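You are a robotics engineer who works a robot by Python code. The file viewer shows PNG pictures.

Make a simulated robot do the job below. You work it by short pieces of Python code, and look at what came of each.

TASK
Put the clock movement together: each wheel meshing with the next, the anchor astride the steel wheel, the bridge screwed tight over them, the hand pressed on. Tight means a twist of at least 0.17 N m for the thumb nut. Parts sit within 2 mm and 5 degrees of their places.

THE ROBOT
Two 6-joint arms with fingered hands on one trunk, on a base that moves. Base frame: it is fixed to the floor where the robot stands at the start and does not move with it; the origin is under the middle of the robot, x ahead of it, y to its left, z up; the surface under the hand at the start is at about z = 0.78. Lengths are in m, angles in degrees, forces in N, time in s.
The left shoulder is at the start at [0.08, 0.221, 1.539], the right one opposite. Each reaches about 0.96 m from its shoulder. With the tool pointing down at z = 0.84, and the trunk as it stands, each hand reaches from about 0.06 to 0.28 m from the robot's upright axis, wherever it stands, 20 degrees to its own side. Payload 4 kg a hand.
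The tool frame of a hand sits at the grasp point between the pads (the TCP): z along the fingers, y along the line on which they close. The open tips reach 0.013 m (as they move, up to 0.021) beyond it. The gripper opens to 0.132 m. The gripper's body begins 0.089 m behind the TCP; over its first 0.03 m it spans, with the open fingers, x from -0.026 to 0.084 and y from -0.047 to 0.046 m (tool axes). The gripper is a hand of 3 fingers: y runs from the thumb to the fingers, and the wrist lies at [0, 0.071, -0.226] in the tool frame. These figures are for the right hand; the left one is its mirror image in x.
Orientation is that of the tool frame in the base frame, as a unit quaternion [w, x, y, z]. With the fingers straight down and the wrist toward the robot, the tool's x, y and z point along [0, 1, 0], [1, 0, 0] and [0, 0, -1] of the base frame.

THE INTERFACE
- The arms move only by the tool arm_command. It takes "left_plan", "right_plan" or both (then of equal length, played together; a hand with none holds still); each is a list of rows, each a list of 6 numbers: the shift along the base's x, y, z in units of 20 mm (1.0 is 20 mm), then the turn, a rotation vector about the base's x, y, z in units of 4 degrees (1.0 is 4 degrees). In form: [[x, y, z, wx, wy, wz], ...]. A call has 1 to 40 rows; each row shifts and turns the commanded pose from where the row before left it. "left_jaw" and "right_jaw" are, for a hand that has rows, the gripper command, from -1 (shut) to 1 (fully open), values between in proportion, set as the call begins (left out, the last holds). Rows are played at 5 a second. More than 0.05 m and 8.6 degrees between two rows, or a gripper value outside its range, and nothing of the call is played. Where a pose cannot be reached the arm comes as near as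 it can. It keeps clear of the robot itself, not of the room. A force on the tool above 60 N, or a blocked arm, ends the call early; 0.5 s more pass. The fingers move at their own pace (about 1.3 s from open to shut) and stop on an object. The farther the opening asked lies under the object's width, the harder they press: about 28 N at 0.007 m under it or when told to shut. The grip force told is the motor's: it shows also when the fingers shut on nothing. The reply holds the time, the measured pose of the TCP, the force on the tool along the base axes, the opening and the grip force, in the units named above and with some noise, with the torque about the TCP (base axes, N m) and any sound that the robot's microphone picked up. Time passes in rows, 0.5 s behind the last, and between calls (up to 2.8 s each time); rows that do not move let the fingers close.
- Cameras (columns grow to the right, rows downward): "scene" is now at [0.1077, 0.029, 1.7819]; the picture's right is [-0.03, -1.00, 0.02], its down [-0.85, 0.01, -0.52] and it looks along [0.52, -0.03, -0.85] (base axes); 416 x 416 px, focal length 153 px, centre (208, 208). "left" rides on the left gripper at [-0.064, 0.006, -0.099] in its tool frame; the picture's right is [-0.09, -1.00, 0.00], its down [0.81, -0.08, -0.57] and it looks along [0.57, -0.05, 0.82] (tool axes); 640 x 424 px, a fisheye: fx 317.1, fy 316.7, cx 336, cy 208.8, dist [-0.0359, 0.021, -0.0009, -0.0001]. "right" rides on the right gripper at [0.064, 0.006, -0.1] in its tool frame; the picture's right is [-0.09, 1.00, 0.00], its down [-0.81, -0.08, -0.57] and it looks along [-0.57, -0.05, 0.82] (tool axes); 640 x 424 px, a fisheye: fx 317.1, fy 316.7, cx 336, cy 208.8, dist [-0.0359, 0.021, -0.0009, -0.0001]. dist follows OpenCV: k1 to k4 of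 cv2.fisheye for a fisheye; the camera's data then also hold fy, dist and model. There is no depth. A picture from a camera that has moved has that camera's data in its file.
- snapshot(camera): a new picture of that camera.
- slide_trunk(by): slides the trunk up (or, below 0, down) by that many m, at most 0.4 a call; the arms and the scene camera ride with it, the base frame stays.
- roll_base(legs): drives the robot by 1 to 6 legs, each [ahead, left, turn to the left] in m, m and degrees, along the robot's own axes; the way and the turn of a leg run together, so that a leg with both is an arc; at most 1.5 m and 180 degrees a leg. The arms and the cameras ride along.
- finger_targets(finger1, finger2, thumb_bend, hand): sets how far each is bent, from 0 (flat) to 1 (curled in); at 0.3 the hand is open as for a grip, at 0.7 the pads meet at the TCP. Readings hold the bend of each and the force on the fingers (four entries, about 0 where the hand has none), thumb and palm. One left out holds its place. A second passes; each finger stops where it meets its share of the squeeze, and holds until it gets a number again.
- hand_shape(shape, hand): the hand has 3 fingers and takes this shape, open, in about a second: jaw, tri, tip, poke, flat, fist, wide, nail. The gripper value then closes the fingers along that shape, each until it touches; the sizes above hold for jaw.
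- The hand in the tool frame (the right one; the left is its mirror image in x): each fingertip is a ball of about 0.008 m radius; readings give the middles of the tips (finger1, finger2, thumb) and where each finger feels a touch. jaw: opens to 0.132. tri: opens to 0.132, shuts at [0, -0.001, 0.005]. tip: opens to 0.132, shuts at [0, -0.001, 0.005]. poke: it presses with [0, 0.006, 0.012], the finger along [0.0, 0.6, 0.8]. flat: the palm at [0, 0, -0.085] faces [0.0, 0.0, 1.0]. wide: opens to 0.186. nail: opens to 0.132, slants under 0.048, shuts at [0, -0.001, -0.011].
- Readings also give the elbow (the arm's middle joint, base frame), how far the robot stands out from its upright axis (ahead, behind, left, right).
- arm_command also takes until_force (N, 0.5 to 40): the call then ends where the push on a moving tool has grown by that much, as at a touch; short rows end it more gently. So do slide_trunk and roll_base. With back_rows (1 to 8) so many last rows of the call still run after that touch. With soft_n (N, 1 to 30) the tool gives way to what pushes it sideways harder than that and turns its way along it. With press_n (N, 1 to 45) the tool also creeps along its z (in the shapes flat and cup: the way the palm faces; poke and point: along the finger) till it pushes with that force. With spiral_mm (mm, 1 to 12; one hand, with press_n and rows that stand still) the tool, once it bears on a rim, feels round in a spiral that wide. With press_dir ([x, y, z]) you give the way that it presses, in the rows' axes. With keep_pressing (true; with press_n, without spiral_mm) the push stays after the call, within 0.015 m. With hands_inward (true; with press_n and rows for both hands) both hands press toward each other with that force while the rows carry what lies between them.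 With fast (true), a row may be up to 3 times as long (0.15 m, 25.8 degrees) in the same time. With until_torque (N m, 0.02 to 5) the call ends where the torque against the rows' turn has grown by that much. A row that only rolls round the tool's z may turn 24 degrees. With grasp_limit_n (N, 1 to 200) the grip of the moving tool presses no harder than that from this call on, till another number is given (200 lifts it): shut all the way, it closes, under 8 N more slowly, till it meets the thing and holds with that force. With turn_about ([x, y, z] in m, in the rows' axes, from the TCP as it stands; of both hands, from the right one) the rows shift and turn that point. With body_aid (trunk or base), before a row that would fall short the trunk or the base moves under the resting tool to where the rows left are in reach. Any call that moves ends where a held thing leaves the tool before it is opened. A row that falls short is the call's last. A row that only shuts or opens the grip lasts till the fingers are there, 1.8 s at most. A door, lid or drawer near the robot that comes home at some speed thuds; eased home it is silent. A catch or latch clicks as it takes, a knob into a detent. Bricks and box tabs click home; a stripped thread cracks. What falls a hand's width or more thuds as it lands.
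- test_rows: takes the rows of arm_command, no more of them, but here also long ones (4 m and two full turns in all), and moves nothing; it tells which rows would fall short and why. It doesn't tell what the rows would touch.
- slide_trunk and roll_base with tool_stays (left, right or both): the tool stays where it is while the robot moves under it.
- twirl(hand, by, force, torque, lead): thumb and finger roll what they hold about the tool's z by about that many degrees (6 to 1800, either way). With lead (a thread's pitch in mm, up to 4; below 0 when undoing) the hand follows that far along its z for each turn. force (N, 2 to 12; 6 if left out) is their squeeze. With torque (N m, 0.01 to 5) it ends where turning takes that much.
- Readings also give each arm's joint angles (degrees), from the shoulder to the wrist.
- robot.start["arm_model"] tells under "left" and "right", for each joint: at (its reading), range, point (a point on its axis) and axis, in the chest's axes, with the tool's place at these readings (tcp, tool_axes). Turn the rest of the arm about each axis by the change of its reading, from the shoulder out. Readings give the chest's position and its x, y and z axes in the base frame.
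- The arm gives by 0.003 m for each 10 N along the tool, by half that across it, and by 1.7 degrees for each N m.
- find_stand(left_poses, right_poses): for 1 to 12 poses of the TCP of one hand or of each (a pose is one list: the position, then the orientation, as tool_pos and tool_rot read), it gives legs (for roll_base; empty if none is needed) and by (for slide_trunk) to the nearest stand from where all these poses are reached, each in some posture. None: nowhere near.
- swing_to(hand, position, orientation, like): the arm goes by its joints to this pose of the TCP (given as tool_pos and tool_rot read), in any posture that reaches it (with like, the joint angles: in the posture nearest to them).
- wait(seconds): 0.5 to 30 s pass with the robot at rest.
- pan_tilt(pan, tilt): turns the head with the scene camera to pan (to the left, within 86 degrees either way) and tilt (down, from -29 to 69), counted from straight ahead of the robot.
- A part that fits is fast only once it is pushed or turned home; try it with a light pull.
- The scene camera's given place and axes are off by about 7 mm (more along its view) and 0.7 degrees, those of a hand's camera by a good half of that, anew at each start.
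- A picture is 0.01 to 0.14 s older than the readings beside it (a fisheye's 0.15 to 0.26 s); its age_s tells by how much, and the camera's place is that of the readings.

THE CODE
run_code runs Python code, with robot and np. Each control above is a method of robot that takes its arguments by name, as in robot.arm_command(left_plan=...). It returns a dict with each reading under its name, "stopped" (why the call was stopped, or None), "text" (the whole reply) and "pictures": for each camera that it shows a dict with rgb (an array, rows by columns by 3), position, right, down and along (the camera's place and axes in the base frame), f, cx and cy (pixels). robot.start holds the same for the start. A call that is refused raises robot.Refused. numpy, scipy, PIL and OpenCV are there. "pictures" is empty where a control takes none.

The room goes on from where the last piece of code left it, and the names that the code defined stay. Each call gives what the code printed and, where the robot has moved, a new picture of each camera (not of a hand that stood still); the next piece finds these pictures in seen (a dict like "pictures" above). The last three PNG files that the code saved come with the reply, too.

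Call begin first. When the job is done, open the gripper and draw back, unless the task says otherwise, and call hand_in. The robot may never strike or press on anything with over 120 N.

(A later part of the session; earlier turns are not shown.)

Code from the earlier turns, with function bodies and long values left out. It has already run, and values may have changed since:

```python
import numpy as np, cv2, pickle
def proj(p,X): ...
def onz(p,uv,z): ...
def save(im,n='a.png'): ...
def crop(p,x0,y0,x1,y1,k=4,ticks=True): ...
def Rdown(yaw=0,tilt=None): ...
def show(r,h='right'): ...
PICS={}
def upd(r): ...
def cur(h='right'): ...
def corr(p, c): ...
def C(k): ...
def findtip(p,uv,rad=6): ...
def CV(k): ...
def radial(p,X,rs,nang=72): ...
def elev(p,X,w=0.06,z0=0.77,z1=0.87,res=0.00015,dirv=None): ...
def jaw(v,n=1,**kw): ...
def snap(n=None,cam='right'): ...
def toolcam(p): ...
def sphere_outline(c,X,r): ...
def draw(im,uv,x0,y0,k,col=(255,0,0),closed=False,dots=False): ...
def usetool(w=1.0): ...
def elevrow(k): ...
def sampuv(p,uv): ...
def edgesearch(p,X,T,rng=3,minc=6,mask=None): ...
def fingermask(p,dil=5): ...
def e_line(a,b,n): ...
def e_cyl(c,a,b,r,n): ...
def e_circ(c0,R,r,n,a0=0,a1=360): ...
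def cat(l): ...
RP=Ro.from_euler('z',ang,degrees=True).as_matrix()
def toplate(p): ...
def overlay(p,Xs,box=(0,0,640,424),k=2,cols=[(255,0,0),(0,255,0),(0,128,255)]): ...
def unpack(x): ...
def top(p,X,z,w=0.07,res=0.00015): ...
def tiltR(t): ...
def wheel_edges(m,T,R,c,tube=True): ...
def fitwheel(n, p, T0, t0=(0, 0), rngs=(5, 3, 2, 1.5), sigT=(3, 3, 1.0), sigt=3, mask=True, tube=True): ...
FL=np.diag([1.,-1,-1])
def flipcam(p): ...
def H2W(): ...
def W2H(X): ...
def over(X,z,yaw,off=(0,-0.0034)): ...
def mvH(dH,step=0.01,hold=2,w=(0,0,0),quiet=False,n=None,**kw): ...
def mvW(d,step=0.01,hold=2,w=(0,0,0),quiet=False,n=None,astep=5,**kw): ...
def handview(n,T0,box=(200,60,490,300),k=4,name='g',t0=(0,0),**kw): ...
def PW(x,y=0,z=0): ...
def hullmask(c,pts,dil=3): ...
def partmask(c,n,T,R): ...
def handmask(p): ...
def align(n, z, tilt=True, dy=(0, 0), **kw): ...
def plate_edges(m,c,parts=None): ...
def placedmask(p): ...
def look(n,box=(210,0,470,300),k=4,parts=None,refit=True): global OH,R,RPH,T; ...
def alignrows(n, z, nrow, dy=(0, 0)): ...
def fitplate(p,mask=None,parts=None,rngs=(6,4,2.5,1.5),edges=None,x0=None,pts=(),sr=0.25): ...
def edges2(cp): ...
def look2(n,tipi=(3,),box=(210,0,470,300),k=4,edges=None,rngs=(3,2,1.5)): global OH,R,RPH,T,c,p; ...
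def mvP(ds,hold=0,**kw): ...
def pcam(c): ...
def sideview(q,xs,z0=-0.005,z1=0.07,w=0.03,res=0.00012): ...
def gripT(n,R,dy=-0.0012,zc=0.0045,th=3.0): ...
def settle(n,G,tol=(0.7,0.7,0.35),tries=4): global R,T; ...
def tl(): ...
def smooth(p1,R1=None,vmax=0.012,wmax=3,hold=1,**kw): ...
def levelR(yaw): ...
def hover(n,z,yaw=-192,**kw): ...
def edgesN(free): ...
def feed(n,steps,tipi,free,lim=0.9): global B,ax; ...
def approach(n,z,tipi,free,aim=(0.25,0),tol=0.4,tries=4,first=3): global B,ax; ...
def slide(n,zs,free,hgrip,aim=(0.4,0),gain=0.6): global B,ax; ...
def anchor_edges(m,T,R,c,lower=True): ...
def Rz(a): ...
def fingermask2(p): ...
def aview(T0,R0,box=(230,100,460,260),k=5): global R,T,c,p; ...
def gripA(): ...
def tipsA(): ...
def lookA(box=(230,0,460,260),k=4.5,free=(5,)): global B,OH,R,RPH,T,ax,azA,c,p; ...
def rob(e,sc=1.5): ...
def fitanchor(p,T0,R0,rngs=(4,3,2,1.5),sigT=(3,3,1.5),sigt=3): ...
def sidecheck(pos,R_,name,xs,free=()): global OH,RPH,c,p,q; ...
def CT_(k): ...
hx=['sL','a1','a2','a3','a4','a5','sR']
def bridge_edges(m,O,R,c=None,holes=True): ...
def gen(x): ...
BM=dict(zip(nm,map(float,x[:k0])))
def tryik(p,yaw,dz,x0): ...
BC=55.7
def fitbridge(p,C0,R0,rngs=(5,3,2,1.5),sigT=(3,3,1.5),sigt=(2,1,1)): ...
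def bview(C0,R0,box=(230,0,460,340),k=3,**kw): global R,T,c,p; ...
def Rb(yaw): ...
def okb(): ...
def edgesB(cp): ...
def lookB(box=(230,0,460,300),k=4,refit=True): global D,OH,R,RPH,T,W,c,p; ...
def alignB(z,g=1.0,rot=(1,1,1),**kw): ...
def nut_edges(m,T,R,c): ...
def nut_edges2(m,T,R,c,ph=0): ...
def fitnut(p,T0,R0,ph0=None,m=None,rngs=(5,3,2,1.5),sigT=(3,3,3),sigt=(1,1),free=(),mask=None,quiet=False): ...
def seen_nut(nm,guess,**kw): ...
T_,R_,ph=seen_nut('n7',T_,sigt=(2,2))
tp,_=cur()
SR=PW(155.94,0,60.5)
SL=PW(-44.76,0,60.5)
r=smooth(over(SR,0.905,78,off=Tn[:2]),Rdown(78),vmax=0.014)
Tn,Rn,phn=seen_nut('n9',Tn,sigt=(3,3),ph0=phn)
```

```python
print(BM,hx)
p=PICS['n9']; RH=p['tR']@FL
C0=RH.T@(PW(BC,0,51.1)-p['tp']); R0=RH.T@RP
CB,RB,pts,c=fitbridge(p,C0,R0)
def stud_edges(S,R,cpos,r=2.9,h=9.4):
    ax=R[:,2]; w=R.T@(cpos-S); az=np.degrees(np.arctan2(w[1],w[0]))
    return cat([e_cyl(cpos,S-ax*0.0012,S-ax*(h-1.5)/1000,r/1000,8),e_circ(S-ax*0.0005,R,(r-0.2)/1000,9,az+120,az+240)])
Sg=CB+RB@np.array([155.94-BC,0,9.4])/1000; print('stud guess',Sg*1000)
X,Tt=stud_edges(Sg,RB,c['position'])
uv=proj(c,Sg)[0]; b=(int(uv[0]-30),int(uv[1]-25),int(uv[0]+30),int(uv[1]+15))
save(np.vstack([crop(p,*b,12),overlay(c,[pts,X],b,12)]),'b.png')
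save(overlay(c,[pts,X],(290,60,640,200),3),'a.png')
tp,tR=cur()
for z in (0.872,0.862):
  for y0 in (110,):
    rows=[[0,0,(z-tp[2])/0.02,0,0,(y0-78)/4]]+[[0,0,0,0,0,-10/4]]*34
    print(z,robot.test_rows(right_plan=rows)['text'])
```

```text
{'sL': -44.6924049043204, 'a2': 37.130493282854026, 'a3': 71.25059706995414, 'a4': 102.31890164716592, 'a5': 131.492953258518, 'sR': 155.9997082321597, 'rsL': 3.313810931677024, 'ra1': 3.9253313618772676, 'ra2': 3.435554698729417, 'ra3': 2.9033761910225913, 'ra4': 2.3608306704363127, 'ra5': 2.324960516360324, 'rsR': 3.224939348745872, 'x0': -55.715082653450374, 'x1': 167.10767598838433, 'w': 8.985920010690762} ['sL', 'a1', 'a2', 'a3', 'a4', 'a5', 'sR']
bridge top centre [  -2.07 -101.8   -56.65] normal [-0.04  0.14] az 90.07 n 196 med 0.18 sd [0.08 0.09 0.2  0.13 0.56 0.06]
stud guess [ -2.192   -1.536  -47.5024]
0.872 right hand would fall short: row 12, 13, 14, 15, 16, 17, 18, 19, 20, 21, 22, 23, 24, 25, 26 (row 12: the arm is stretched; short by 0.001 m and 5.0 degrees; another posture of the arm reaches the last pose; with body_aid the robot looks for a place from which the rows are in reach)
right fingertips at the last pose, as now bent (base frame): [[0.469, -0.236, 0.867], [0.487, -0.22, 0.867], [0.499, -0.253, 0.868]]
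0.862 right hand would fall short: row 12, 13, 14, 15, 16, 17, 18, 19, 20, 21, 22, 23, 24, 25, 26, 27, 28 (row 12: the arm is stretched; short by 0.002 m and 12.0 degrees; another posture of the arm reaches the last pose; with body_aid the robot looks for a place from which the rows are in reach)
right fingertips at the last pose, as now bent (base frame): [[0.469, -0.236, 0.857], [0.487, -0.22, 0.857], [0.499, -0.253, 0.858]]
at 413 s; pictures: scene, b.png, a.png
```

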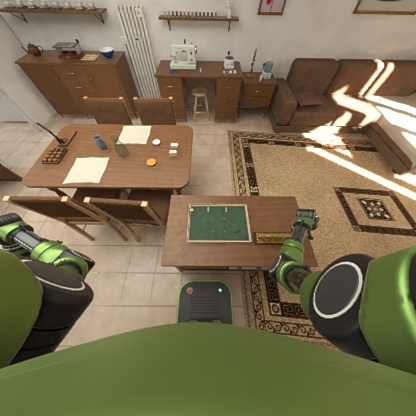

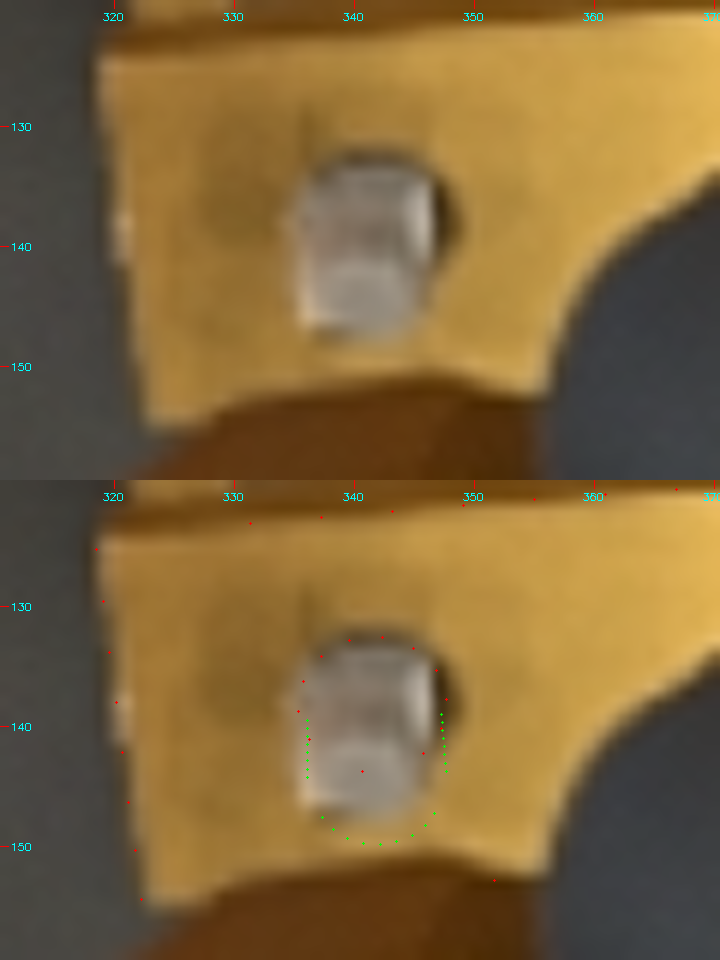

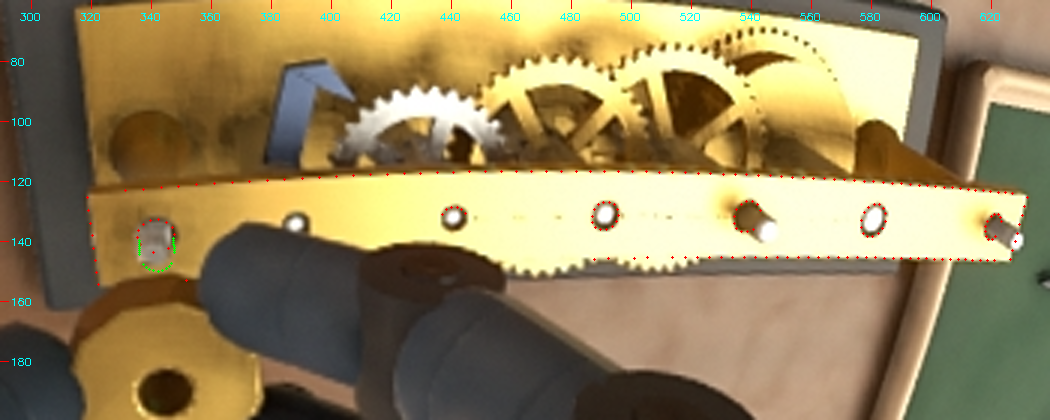

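```python
tp,tR=cur()
import re
for nm,S in (('R',SR),('L',SL)):
  for dz in (0,0.02,0.03,0.04,0.06,0.08):
    z=0.862+dz; y0=110 if nm=='R' else 125
    rows=[[(S[0]-tp[0])/0.02,(S[1]-tp[1])/0.02,(z-tp[2])/0.02,0,0,(y0-78)/4]]+[[0,0,0,0,0,-10/4]]*34
    t=robot.test_rows(right_plan=rows)['text']
    print(nm,dz,t.split('\n')[0][:210])
```

```text
R 0 right hand would fall short: row 12, 13, 14, 15, 16, 17, 18, 19, 20, 21, 22, 23, 24, 25, 26, 27, 28 (row 12: the arm is stretched; short by 0.003 m and 12.0 degrees; another posture of the arm reaches the last 
R 0.02 right hand would fall short: row 13, 14, 15, 16, 17, 18, 19, 20, 21, 22, 23, 24 (row 13: the arm is stretched; short by 0.002 m and 5.0 degrees; another posture of the arm reaches the last pose; with body_aid t
R 0.03 right hand would fall short: row 14, 15, 16, 17, 18, 19, 20, 21, 22 (row 14: the arm is stretched; short by 0.001 m and 5.0 degrees; another posture of the arm reaches the last pose; with body_aid the robot loo
R 0.04 right hand would fall short: row 16, 17, 18, 19, 20 (row 16: the arm is stretched; short by 0.003 m and 9.0 degrees; another posture of the arm reaches the last pose; with body_aid the robot looks for a place f
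R 0.06 every row is in reach
R 0.08 every row is in reach
L 0 right hand would fall short: row 35 (row 35: joint 6 at its end (1 is at the shoulder); short by 0.001 m and 5.0 degrees; no clear posture reaches the last pose from here; it does with the base 0.1 m ahead and 
L 0.02 right hand would fall short: row 16, 17, 18, 35 (row 16: joint 5 at its end (1 is at the shoulder); short by 0.002 m and 5.0 degrees; no clear posture reaches the last pose from here; it does with the base 0.1 
L 0.03 right hand would fall short: row 15, 16, 17, 18, 19, 20, 21, 35 (row 15: joint 5 at its end (1 is at the shoulder); short by 0.001 m and 9.0 degrees; no clear posture reaches the last pose from here; it does wi
L 0.04 right hand would fall short: row 14, 15, 16, 17, 18, 19, 20, 21, 22, 23, 24, 35 (row 14: joint 5 at its end (1 is at the shoulder); short by 0.002 m and 6.0 degrees; no clear posture reaches the last pose from 
L 0.06 right hand would fall short: row 13, 14, 15, 16, 17, 18, 19, 20, 21, 22, 23, 24, 25, 26, 27, 28, 29, 30, 35 (row 13: joint 5 at its end (1 is at the shoulder); short by 0.003 m and 7.0 degrees; no clear posture
L 0.08 right hand would fall short: row 12, 13, 14, 15, 16, 17, 18, 19, 20, 21, 22, 23, 24, 25, 26, 27, 28, 29, 30, 31, 32, 33, 34, 35 (row 12: joint 5 at its end (1 is at the shoulder); short by 0.002 m and 5.0 degre
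at 413 s; pictures: scene
```

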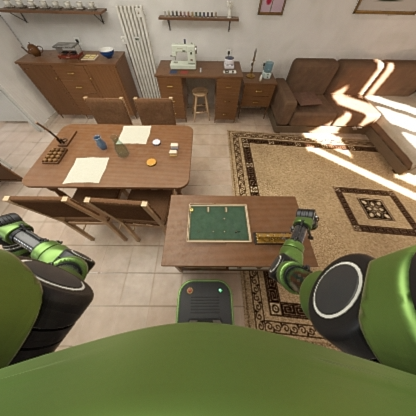

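```python
r=upd(robot.slide_trunk(by=-0.07,tool_stays='right')); show(r); print(r['right_finger forces'])
def look_stud(nm,xs=155.94,quiet=False):
    p=snap(nm); RH=p['tR']@FL
    C0=RH.T@(PW(BC,0,51.1)-p['tp']); R0=RH.T@RP
    CB,RB,pts,c=fitbridge(p,C0,R0)
    Sg=CB+RB@np.array([xs-BC,0,9.4])/1000; print('stud tip',(Sg*1000).round(2))
    return p,c,CB,RB,Sg,pts
Tn,Rn,phn=seen_nut('n10',Tn,sigt=(3,3),ph0=phn)
p,c,CB,RB,Sg,pts=look_stud('n10')
X,Tt=stud_edges(Sg,RB,c['position'])
uv=proj(c,Sg)[0]; b=(int(uv[0]-30),int(uv[1]-25),int(uv[0]+30),int(uv[1]+15))
save(np.vstack([crop(p,*b,12),overlay(c,[pts,X],b,12)]),'a.png')
```

```text
t 414.7 stop: None pos [0.4888, -0.241, 0.9072] F [-0.4, 0.6, -0.1] M [-0.03, -0.01, -0.02] gap 0.0171 gf 6.3 q [37.1, 11.7, 0.0, 82.7, -33.1, -70.9, -122.2]
[3.3, 2.3, 0.0, 0.1, 5.0, 0.0]
nut top [-1.57 -1.69 -3.97] normal [1.09 0.53] ph 8.1 {} n 51 med 0.23 sd [0.23 0.06 0.4  0.99 0.57 1.62]
bridge top centre [  -2.28 -102.73  -57.5 ] normal [-0.39  0.2 ] az 90.13 n 190 med 0.19 sd [0.08 0.09 0.2  0.13 0.57 0.06]
stud tip [ -2.57  -2.46 -48.46]
at 415 s; pictures: scene, left, b.png, a.png
```

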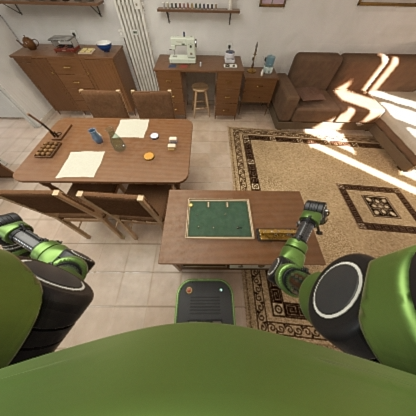

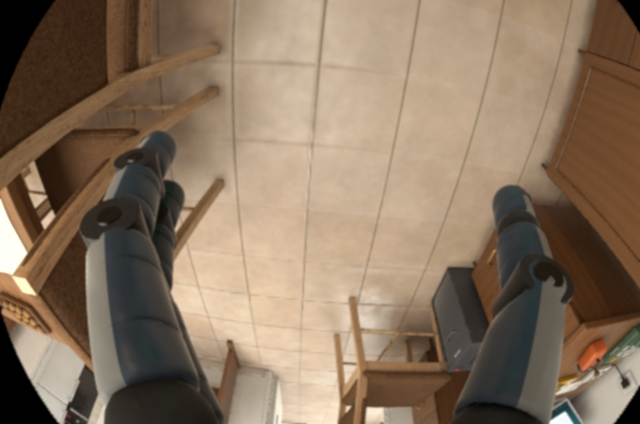

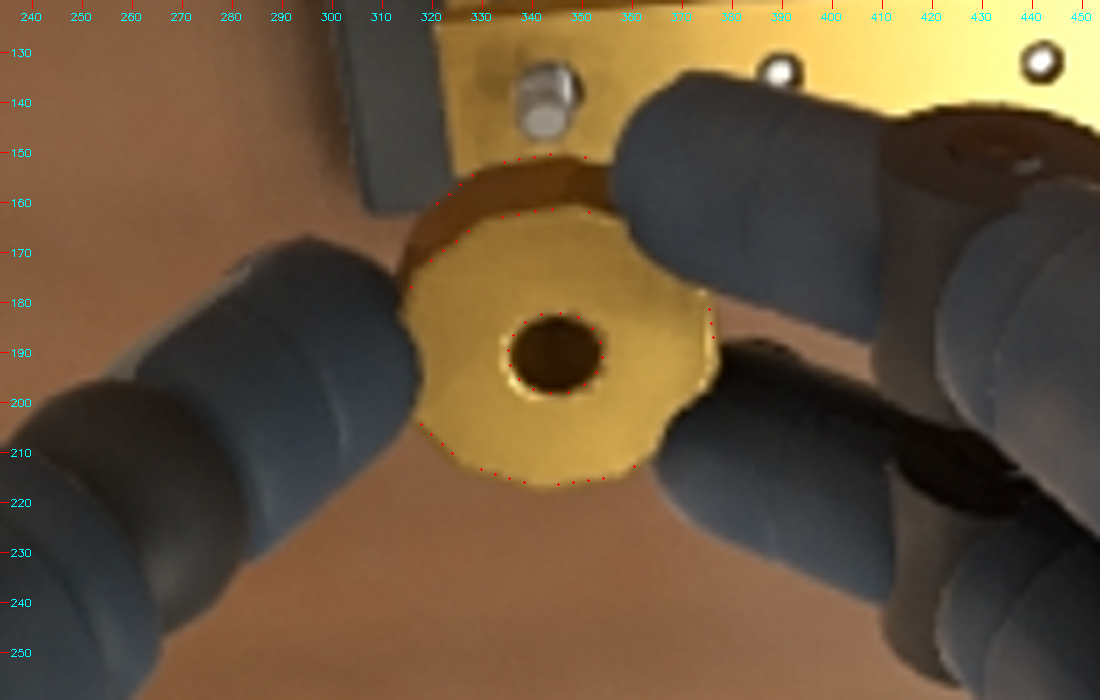

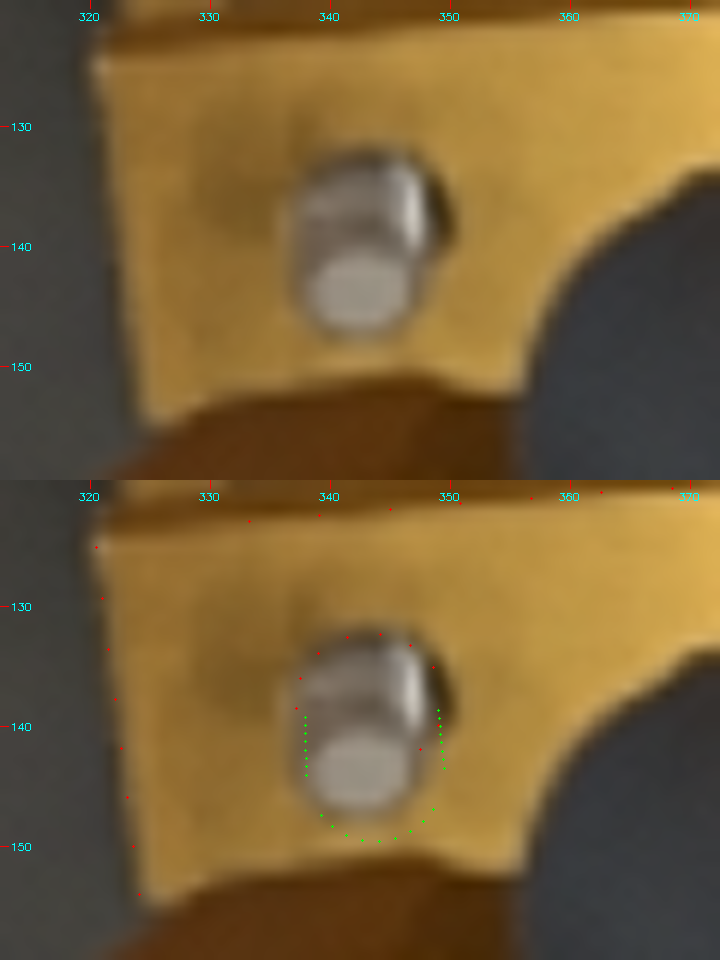

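```python
print(proj(c,Sg))
St=onz(c,[(342.6,143.7)],Sg[2])[0]; print(St*1000, RB.T@(St-Sg)*1000)
dSR=RB.T@(St-Sg)*np.array([1,0.6,0])
NB=np.array([-0.00135,-0.00175,-0.0134])   # nut bottom centre in H
S=Sg+RB@dSR
r=smooth(cur()[0]+H2W()[1]@(S-NB+[0,0,0.003]),vmax=0.005,hold=2)
p,c,CB,RB,Sg,pts=look_stud('n11'); S=Sg+RB@dSR; print('stud - nut bottom',(S-NB)*1000)
Tn,Rn,phn=seen_nut('n11',Tn,sigt=(3,3),ph0=phn)
save(overlay(c,[pts],(290,60,640,240),3),'a.png')
```

```text
[[343.8441 145.1672]]
[ -1.7056  -1.9064 -48.4569] [ 0.55   -0.8626 -0.0039]
t 416.9 stop: None pos [0.489, -0.2402, 0.8741] F [0.4, 0.1, 0.2] M [0.03, -0.01, -0.04] gap 0.0168 gf 5.1 q [37.1, 12.2, 0.0, 76.5, -34.3, -66.3, -118.8]
  >> right joints allow a turn about the tool's z of: [300.0, -40.0]
bridge top centre [  -2.01 -102.82  -25.4 ] normal [0.18 0.38] az 90.22 n 131 med 0.18 sd [0.1  0.12 0.18 0.2  0.46 0.11]
stud tip [ -2.36  -2.52 -16.65]
stud - nut bottom [-0.4981 -0.2209 -3.26  ]
nut top [-1.3  -1.77 -3.81] normal [2.72 1.02] ph 8.3 {} n 51 med 0.2 sd [0.22 0.06 0.39 1.   0.55 1.63]
at 417 s; pictures: scene, right, b.png, a.png
```

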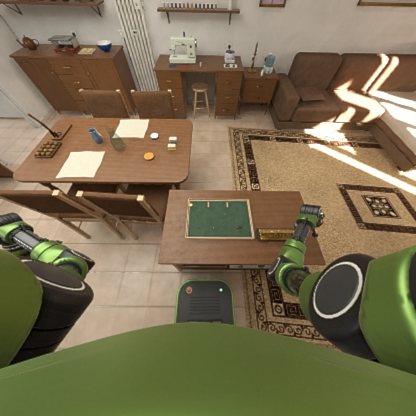

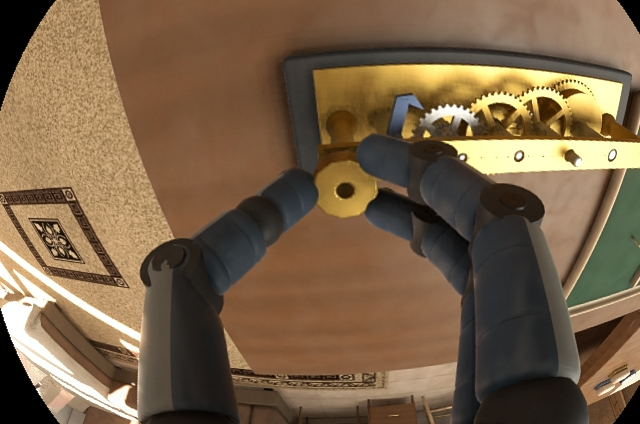

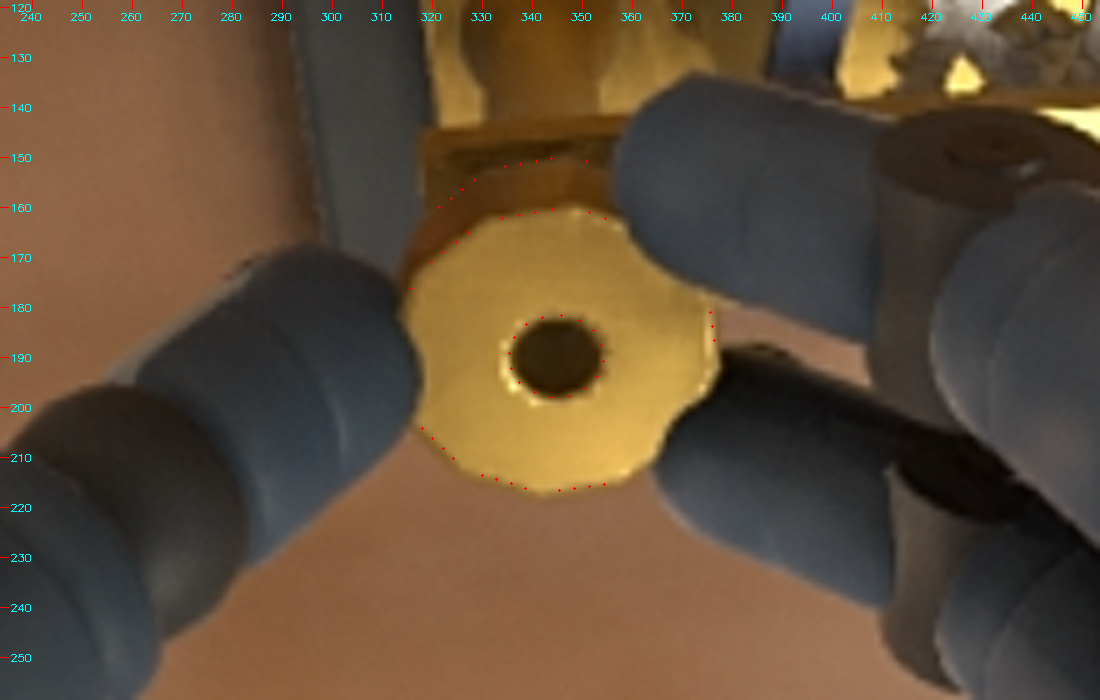

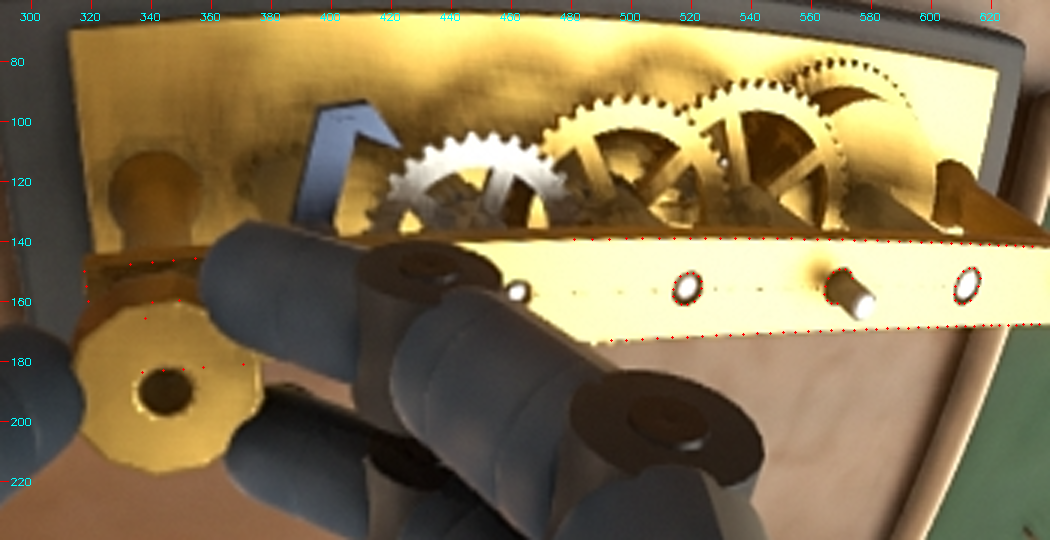

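```python
r=mvH([-0.0004,-0.0002,-0.001],n=1,hold=1)
r=mvW([0,0,-0.009],step=0.0007,hold=0,until_force=2.0); print(r['right_finger forces'])
r=upd(robot.wait(seconds=0.6)); print(r['right_mean force'],r['right_tool_pos'],r['right_finger forces'],r['right_fingertips'])
p,c,CB,RB,Sg,pts=look_stud('n12'); S=Sg+RB@dSR; print('stud - nut bottom',(S-NB)*1000)
Tn,Rn,phn=seen_nut('n12',Tn,sigt=(3,3),ph0=phn)
```

```text
t 417.6 stop: None pos [0.4889, -0.2414, 0.873] F [0.4, 0.5, -0.2] M [0.01, -0.01, 0.0] gap 0.0168 gf 6.0 q [37.1, 12.3, 0.0, 76.2, -34.4, -66.1, -118.7]
  >> right joints allow a turn about the tool's z of: [300.0, -40.0]
t 419.7 stop: stopped in row 8 (right hand): the force on the tool changed by as much as was asked; the commanded pose now lies on the row's line, as far along as the tool got pos [0.4899, -0.2392, 0.869] F [-0.9, -1.4, -0.1] M [0.0, -0.01, 0.03] gap 0.0167 gf 6.2 q [37.0, 12.4, 0.0, 75.4, -34.6, -65.6, -118.1]
  >> right joints allow a turn about the tool's z of: [300.0, -40.0]
  >> stopped in row 8 (right hand): the force on the tool changed by as much as was asked; the commanded pose now lies on the row's line, as far along as the tool got
[3.3, 2.2, 0.0, 0.0, 5.1, 0.0]
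[-0.18, -0.98, -1.31] [0.4899, -0.2392, 0.869] [3.2, 2.2, 0.0, 0.1, 5.4, 0.1] [[0.0122, 0.0141, 0.0053], [-0.0116, 0.0161, 0.0045], [0.0, -0.0168, 0.004]]
bridge top centre [  -1.18 -102.33  -19.72] normal [-0.37  0.29] az 90.14 n 124 med 0.14 sd [0.1  0.13 0.18 0.19 0.44 0.11]
stud tip [ -1.49  -2.05 -10.83]
stud - nut bottom [0.3775 0.2536 2.5717]
nut top [-1.38 -1.29 -4.06] normal [0.17 2.38] ph 8.1 {} n 50 med 0.26 sd [0.23 0.06 0.42 0.97 0.56 1.64]
at 420 s; pictures: scene, right, b.png
```

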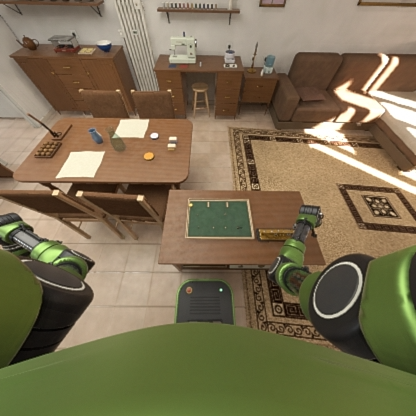

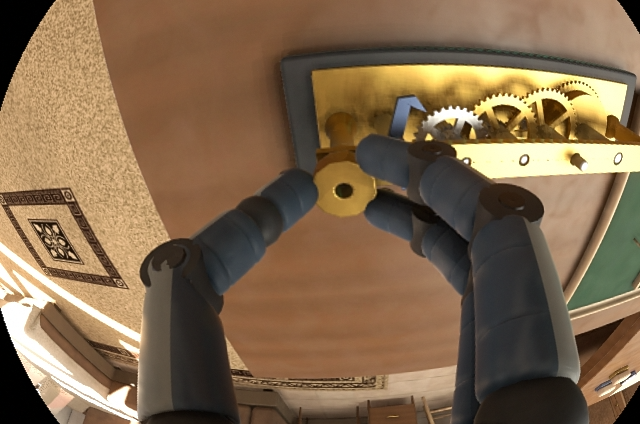

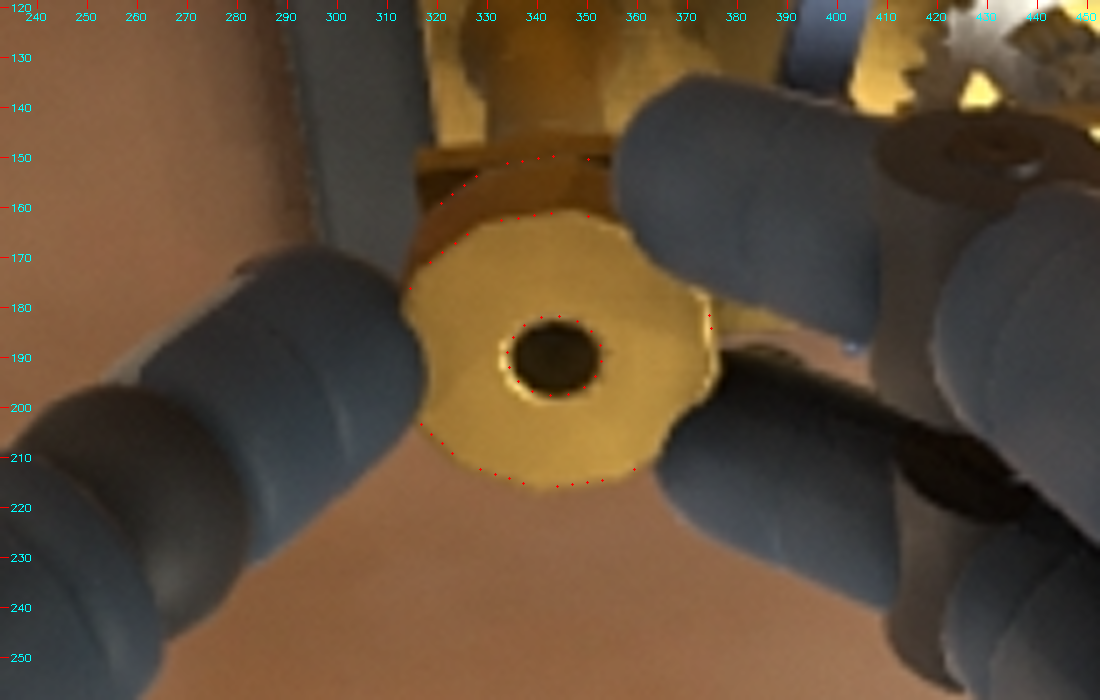

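```python
def turn(deg,axH,per=8.0,hold=2,**kw):
    tp,RH=H2W(); n=int(np.ceil(abs(deg)/per))
    rows=[[0,0,0,0,0,float(deg/n/4)]]*n+[[0]*6]*hold
    r=upd(robot.arm_command(right_plan=rows,turn_about=[float(v) for v in RH@np.r_[axH[:2],0]],**kw)); show(r)
    print('  yaw',round(yawnow(),1),'ff',r['right_finger forces'],'meanF',r.get('right_mean force'))
    for l in r['text'].split('\n'):
        if 'sound' in l or 'heard' in l or 'press' in l: print('  ##',l)
    return r
def yawnow():
    tR=cur()[1]; return np.degrees(np.arctan2(tR[1,1],tR[0,1]))
print(yawnow())
AX=np.array([-0.0012,-0.0015])
r=turn(-120,AX,press_n=1.5,until_torque=0.12)
print(r['text'])
p,c,CB,RB,Sg,pts=look_stud('n13'); S=Sg+RB@dSR; print('stud - nut bottom',(S-NB)*1000)
Tn,Rn,phn=seen_nut('n13',Tn,sigt=(3,3),ph0=phn)
```

```text
77.9399823834371
t 424.1 stop: None pos [0.4897, -0.2377, 0.8675] F [-2.6, -0.5, 0.0] M [0.02, 0.03, 0.02] gap 0.0168 gf 6.0 q [41.6, 36.0, 0.0, 38.4, -8.0, -113.4, -11.8]
  >> right joints allow a turn about the tool's z of: [180.0, -160.0]
  yaw -42.1 ff [3.4, 2.2, 0.0, 0.0, 5.9, 0.0] meanF [-1.99, 0.48, 0.95]
time: 424.1
left_tool_pos: [0.5792, 1.0685, 0.9717]
left_tool_rot: [0.002, 0.775, 0.632, -0.001]
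left_wrist_force: [0.0, 0.4, 0.7]
left_mean force: [0.02, -0.27, 0.0]
left_moment: [-0.02, 0.02, 0.01]
left_finger_gap: 0.1319
left_grasp_force: 0.0
left_shape: jaw
left_bend: [0.3, 0.3, 0.3]
left_finger forces: [0.1, 0.1, 0.1, 0.0, 0.0, 0.0]
left_fingertips: [[-0.0124, 0.074, 0.0049], [0.012, 0.074, 0.0056], [0.0002, -0.075, 0.0037]]
left_joint angles: [63.2, 31.7, 0.0, 63.8, -37.7, -111.3, -72.2]
left_elbow: [0.4322, 0.7835, 1.2049]
right_tool_pos: [0.4897, -0.2377, 0.8675]
right_tool_rot: [0.001, 0.914, 0.406, -0.001]
right_wrist_force: [-2.6, -0.5, 0.0]
right_mean force: [-1.99, 0.48, 0.95]
right_moment: [0.02, 0.03, 0.02]
right_finger_gap: 0.0168
right_grasp_force: 6.0
right_shape: tip
right_bend: [0.67, 0.65, 0.64]
right_finger forces: [3.4, 2.2, 0.0, 0.0, 5.9, 0.0]
right_fingertips: [[0.013, 0.0135, 0.0041], [-0.012, 0.0156, 0.0059], [0.0, -0.0168, 0.004]]
right_touch: [[0.0071, 0.0083, 0.0052], [-0.0075, 0.0109, 0.0044], [0.0002, -0.0112, 0.004]]
right_joint angles: [41.6, 36.0, 0.0, 38.4, -8.0, -113.4, -11.8]
right_elbow: [0.3523, -0.029, 1.2228]
right joints allow a turn about the tool's z of: [180.0, -160.0]
trunk travel left (down, up): [-0.757, 0.083]
robot x, y, heading: [0.1671, 0.4061, -11.9]
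stands out: [0.576, 0.29, 0.782, 0.663]
chest position: [0.1682, 0.407, 1.5029]
chest axes: [[0.9792, -0.203, -0.0019], [0.203, 0.9792, -0.0003], [0.0019, 0.0, 1.0]]
head pan, tilt: [0.0, 60.0]
bridge top centre [ 86.25  48.73 -18.58] normal [-0.39  2.97] az 210.24 n 97 med 0.35 sd [0.09 0.15 0.47 0.58 0.46 0.14]
stud tip [-0.4  -1.25 -7.16]
stud - nut bottom [0.213  0.6689 6.2219]
nut top [-1.17 -0.94 -1.84] normal [ 1.96 -0.28] ph 9.3 {} n 48 med 0.2 sd [0.23 0.08 0.42 1.   0.54 1.6 ]
at 424 s; pictures: scene, right, b.png
```

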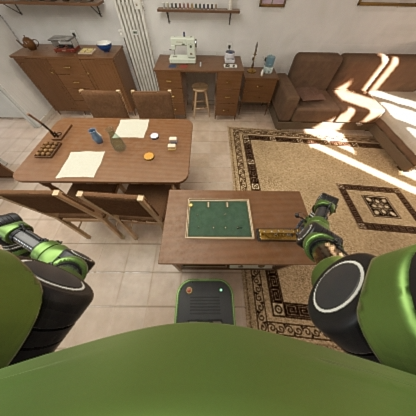

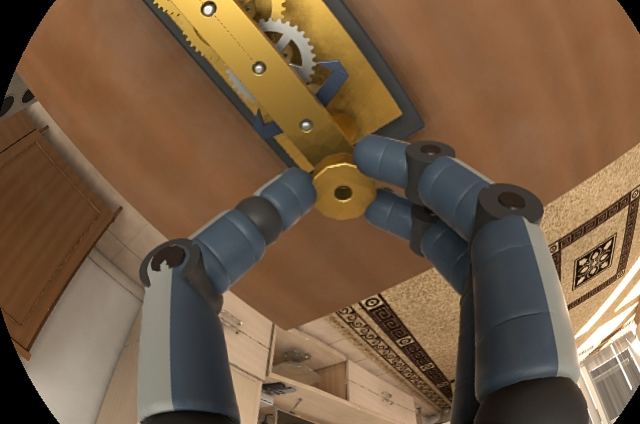

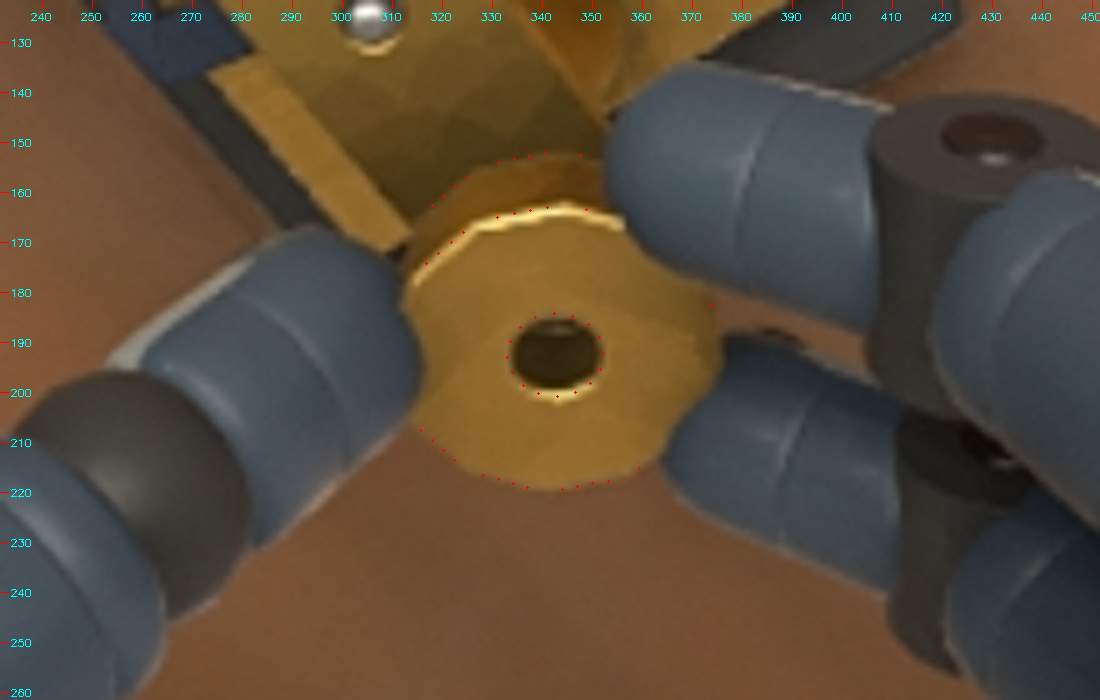

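```python
def turn(deg,axH,per=8.0,hold=2,dz=0.0,**kw):
    tp,RH=H2W(); n=int(np.ceil(abs(deg)/per))
    rows=[[0,0,float(dz/n/0.02),0,0,float(deg/n/4)]]*n+[[0]*6]*hold
    r=upd(robot.arm_command(right_plan=rows,turn_about=[float(v) for v in RH@np.r_[axH[:2],0]],**kw)); show(r)
    print('  yaw',round(yawnow(),1),'ff',r['right_finger forces'],'meanF',r.get('right_mean force'))
    for l in r['text'].split('\n'):
        if 'sound' in l or 'heard' in l: print('  ##',l)
    return r
AX=np.array([-0.0008,-0.001])
r=turn(-168,AX,dz=-0.0003,until_torque=0.12)
Tn,Rn,phn=seen_nut('n14',Tn,sigt=(3,3),ph0=phn); print(r.get('right_touch'))
r=jaw(-0.5,4); show(r)
Tn,Rn,phn=seen_nut('n15',Tn,sigt=(.5,.5),ph0=phn); print(cur()[0]+H2W()[1]@Tn)
```

```text
t 428.7 stop: None pos [0.4901, -0.2385, 0.8674] F [-0.3, -2.5, -0.8] M [-0.03, -0.03, 0.02] gap 0.0157 gf 6.2 q [47.3, 9.8, 0.0, 78.7, 22.9, -54.4, 143.5]
  >> right joints allow a turn about the tool's z of: [20.0, -330.0]
  yaw 149.7 ff [4.7, 2.3, 0.1, 0.0, 4.9, 0.0] meanF [-0.76, -2.16, -0.74]
nut top [-1.46 -1.51 -3.46] normal [-2.34 -1.63] ph 25.4 {} n 51 med 0.16 sd [0.28 0.06 0.49 0.87 0.53 1.43]
[[0.0075, 0.0099, 0.0059], [-0.0074, 0.0117, 0.0047], [-0.0003, -0.0103, 0.0041]]
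t 430.5 stop: None pos [0.4907, -0.2399, 0.8673] F [-0.2, 0.4, -0.4] M [0.0, 0.02, 0.03] gap 0.0336 gf 0.0 q [47.3, 9.8, 0.0, 78.7, 22.9, -54.4, 143.4]
  >> right joints allow a turn about the tool's z of: [20.0, -330.0]
nut top [-1.56 -1.19 -4.54] normal [-1.21 -0.19] ph 24.2 {} n 79 med 0.21 sd [0.15 0.04 0.26 0.39 0.33 1.23]
[ 0.4905 -0.2379  0.8628]
at 431 s; pictures: scene, right, b.png
```

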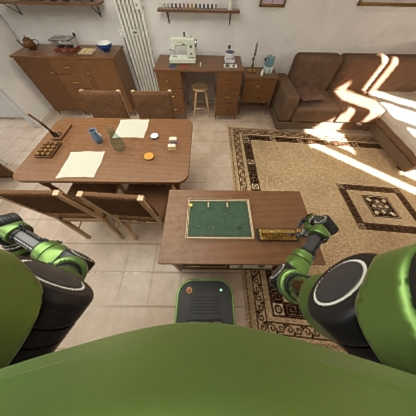

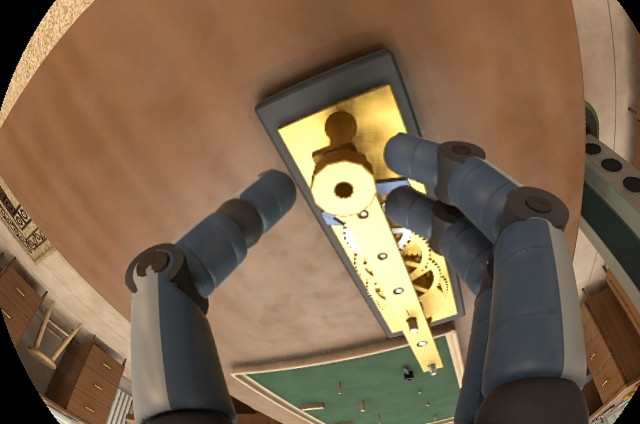

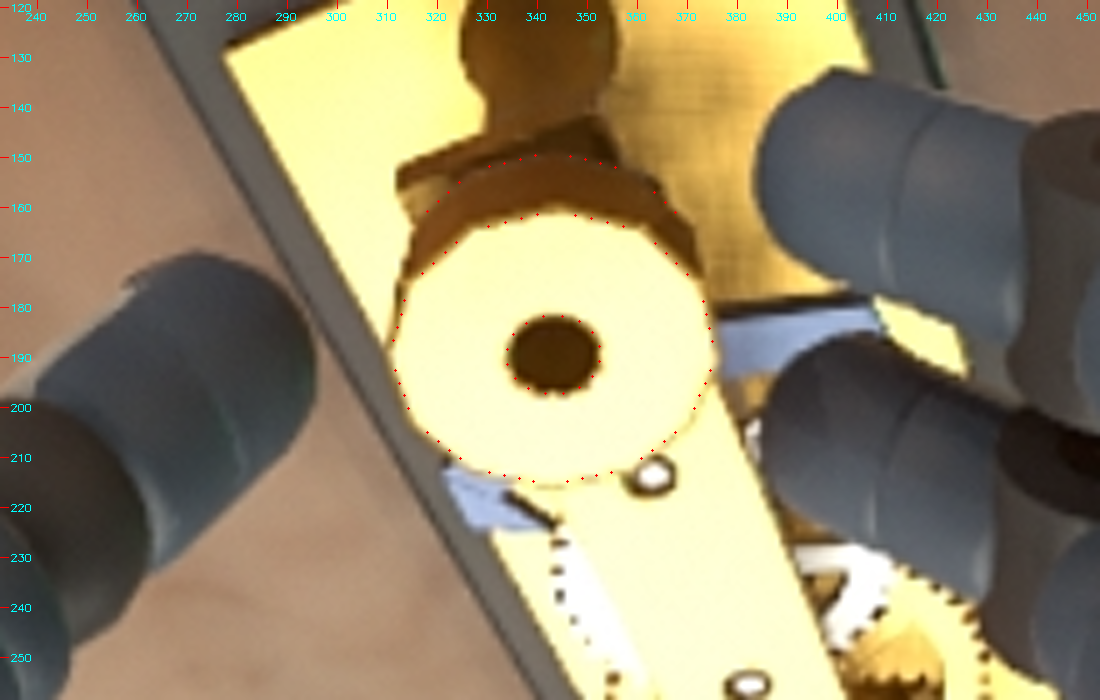

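```python
AX=np.array([-0.0012,-0.0012])
r=turn(312,AX,per=8.5,hold=2)
def look_nut(nm,guess,xs=155.94):
    Tn,Rn,phn=seen_nut(nm,guess,sigt=(.5,.5))
    p,c,CB,RB,Sg,pts=look_stud(nm,xs)
    print('nut top above bridge',round((RB.T@(Tn-Sg))[2]*1000+9.4,2),'lateral',(RB.T@(Tn-Sg))[:2].round(4)*1000,'world',(p['tp']+p['tR']@FL@Tn).round(4))
    return Tn,Sg
Tn,Sg=look_nut('n16',np.r_[AX,-0.0045])
```

```text
t 438.4 stop: None pos [0.4891, -0.2392, 0.8687] F [1.0, 0.3, 0.3] M [0.0, 0.0, 0.0] gap 0.0336 gf 0.0 q [39.9, 9.3, 0.0, 79.3, -20.7, -53.4, -146.4]
  >> right joints allow a turn about the tool's z of: [330.0, -10.0]
  yaw 101.9 ff [0.0, 0.0, 0.0, 0.1, 0.0, 0.0] meanF [0.1, -0.3, -0.21]
nut top [-2.36 -0.57 -4.4 ] normal [-0.96 -0.47] ph 24.4 {} n 82 med 0.21 sd [0.15 0.04 0.26 0.36 0.33 1.22]
bridge top centre [-41.05 -92.68 -18.7 ] normal [-0.75  0.52] az 65.89 n 107 med 0.26 sd [0.21 0.09 0.38 0.31 0.6  0.1 ]
stud tip [-0.22 -1.11 -9.6 ]
nut top above bridge 14.63 lateral [-0.4  2.1] world [ 0.4913 -0.2382  0.8643]
at 438 s; pictures: scene, right, b.png
```

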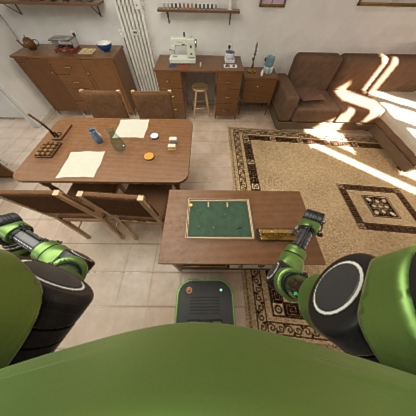

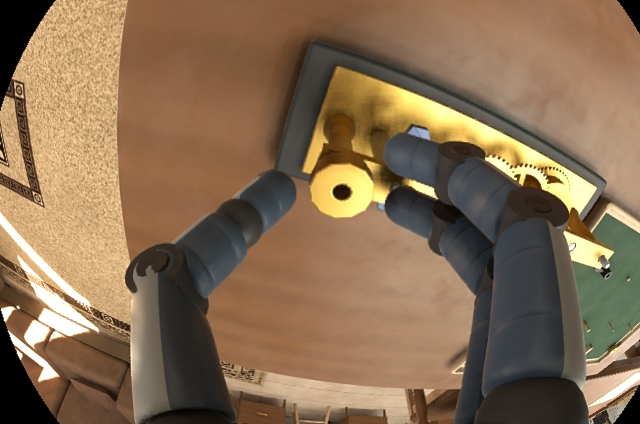

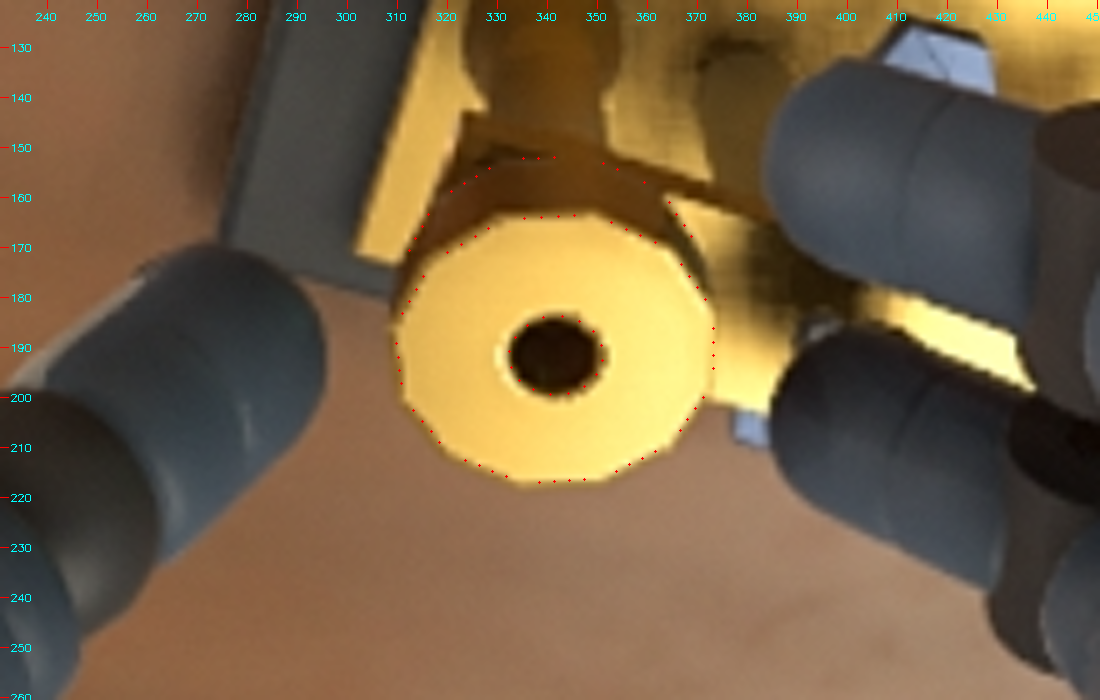

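```python
G=np.array([0,-0.0015,-0.0028])
def stroke(nm,Tn,deg=-312,dz=-0.0013,force=8,tq=0.1,zmin=0.8635):
    d=Tn-G; z=cur()[0][2]
    d[2]=max(d[2],zmin-z)
    r=mvH(d,n=1,hold=2,quiet=True)
    T1,_,ph=seen_nut(nm+'a',Tn-d,sigt=(.5,.5))
    r=jaw(-1,5,grasp_limit_n=force); show(r); print('  ',r['right_finger forces'],r['right_mean force'],r.get('right_touch'))
    z=cur()[0][2]; dz=max(dz,min(0,zmin-z))
    r=turn(deg,T1,per=8.4,dz=dz,until_torque=tq); print('  ',r.get('right_touch'))
    T2,_,ph2=seen_nut(nm+'b',T1,sigt=(.5,.5))
    return T2,r
T2,r=stroke('n17',Tn)
```

```text
nut top [ 0.5  -1.04 -2.54] normal [-0.29 -0.05] ph 27.5 {} n 78 med 0.23 sd [0.17 0.04 0.3  0.38 0.35 1.26]
t 441.1 stop: None pos [0.4922, -0.2402, 0.8676] F [0.7, -1.0, -0.4] M [-0.02, 0.04, 0.01] gap 0.0158 gf 6.2 q [39.7, 9.7, 0.0, 78.6, -21.0, -53.2, -145.9]
  >> right joints allow a turn about the tool's z of: [330.0, -10.0]
   [3.0, 2.4, 0.0, 0.0, 6.8, 0.1] [0.09, -0.36, 0.2] [[0.0086, 0.0135, 0.0056], [-0.007, 0.0088, 0.0049], [0.0013, -0.0101, 0.004]]
t 449.8 stop: None pos [0.4926, -0.2392, 0.8666] F [1.4, 1.0, 0.5] M [0.01, 0.04, 0.03] gap 0.0166 gf 7.7 q [47.1, 9.8, 0.0, 78.3, 22.9, -54.0, 143.6]
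  >> right joints allow a turn about the tool's z of: [20.0, -330.0]
  yaw 149.9 ff [5.0, 4.8, 0.0, 0.0, 7.0, 0.0] meanF [0.64, 1.04, 0.05]
   [[0.0074, 0.0131, 0.0037], [-0.0086, 0.0097, 0.0044], [0.0008, -0.0087, 0.0041]]
nut top [-0.1  -2.24 -3.35] normal [-1.67 -0.3 ] ph 13.9 {} n 53 med 0.25 sd [0.21 0.06 0.37 0.43 0.35 1.7 ]
at 450 s; pictures: scene, right, b.png
```

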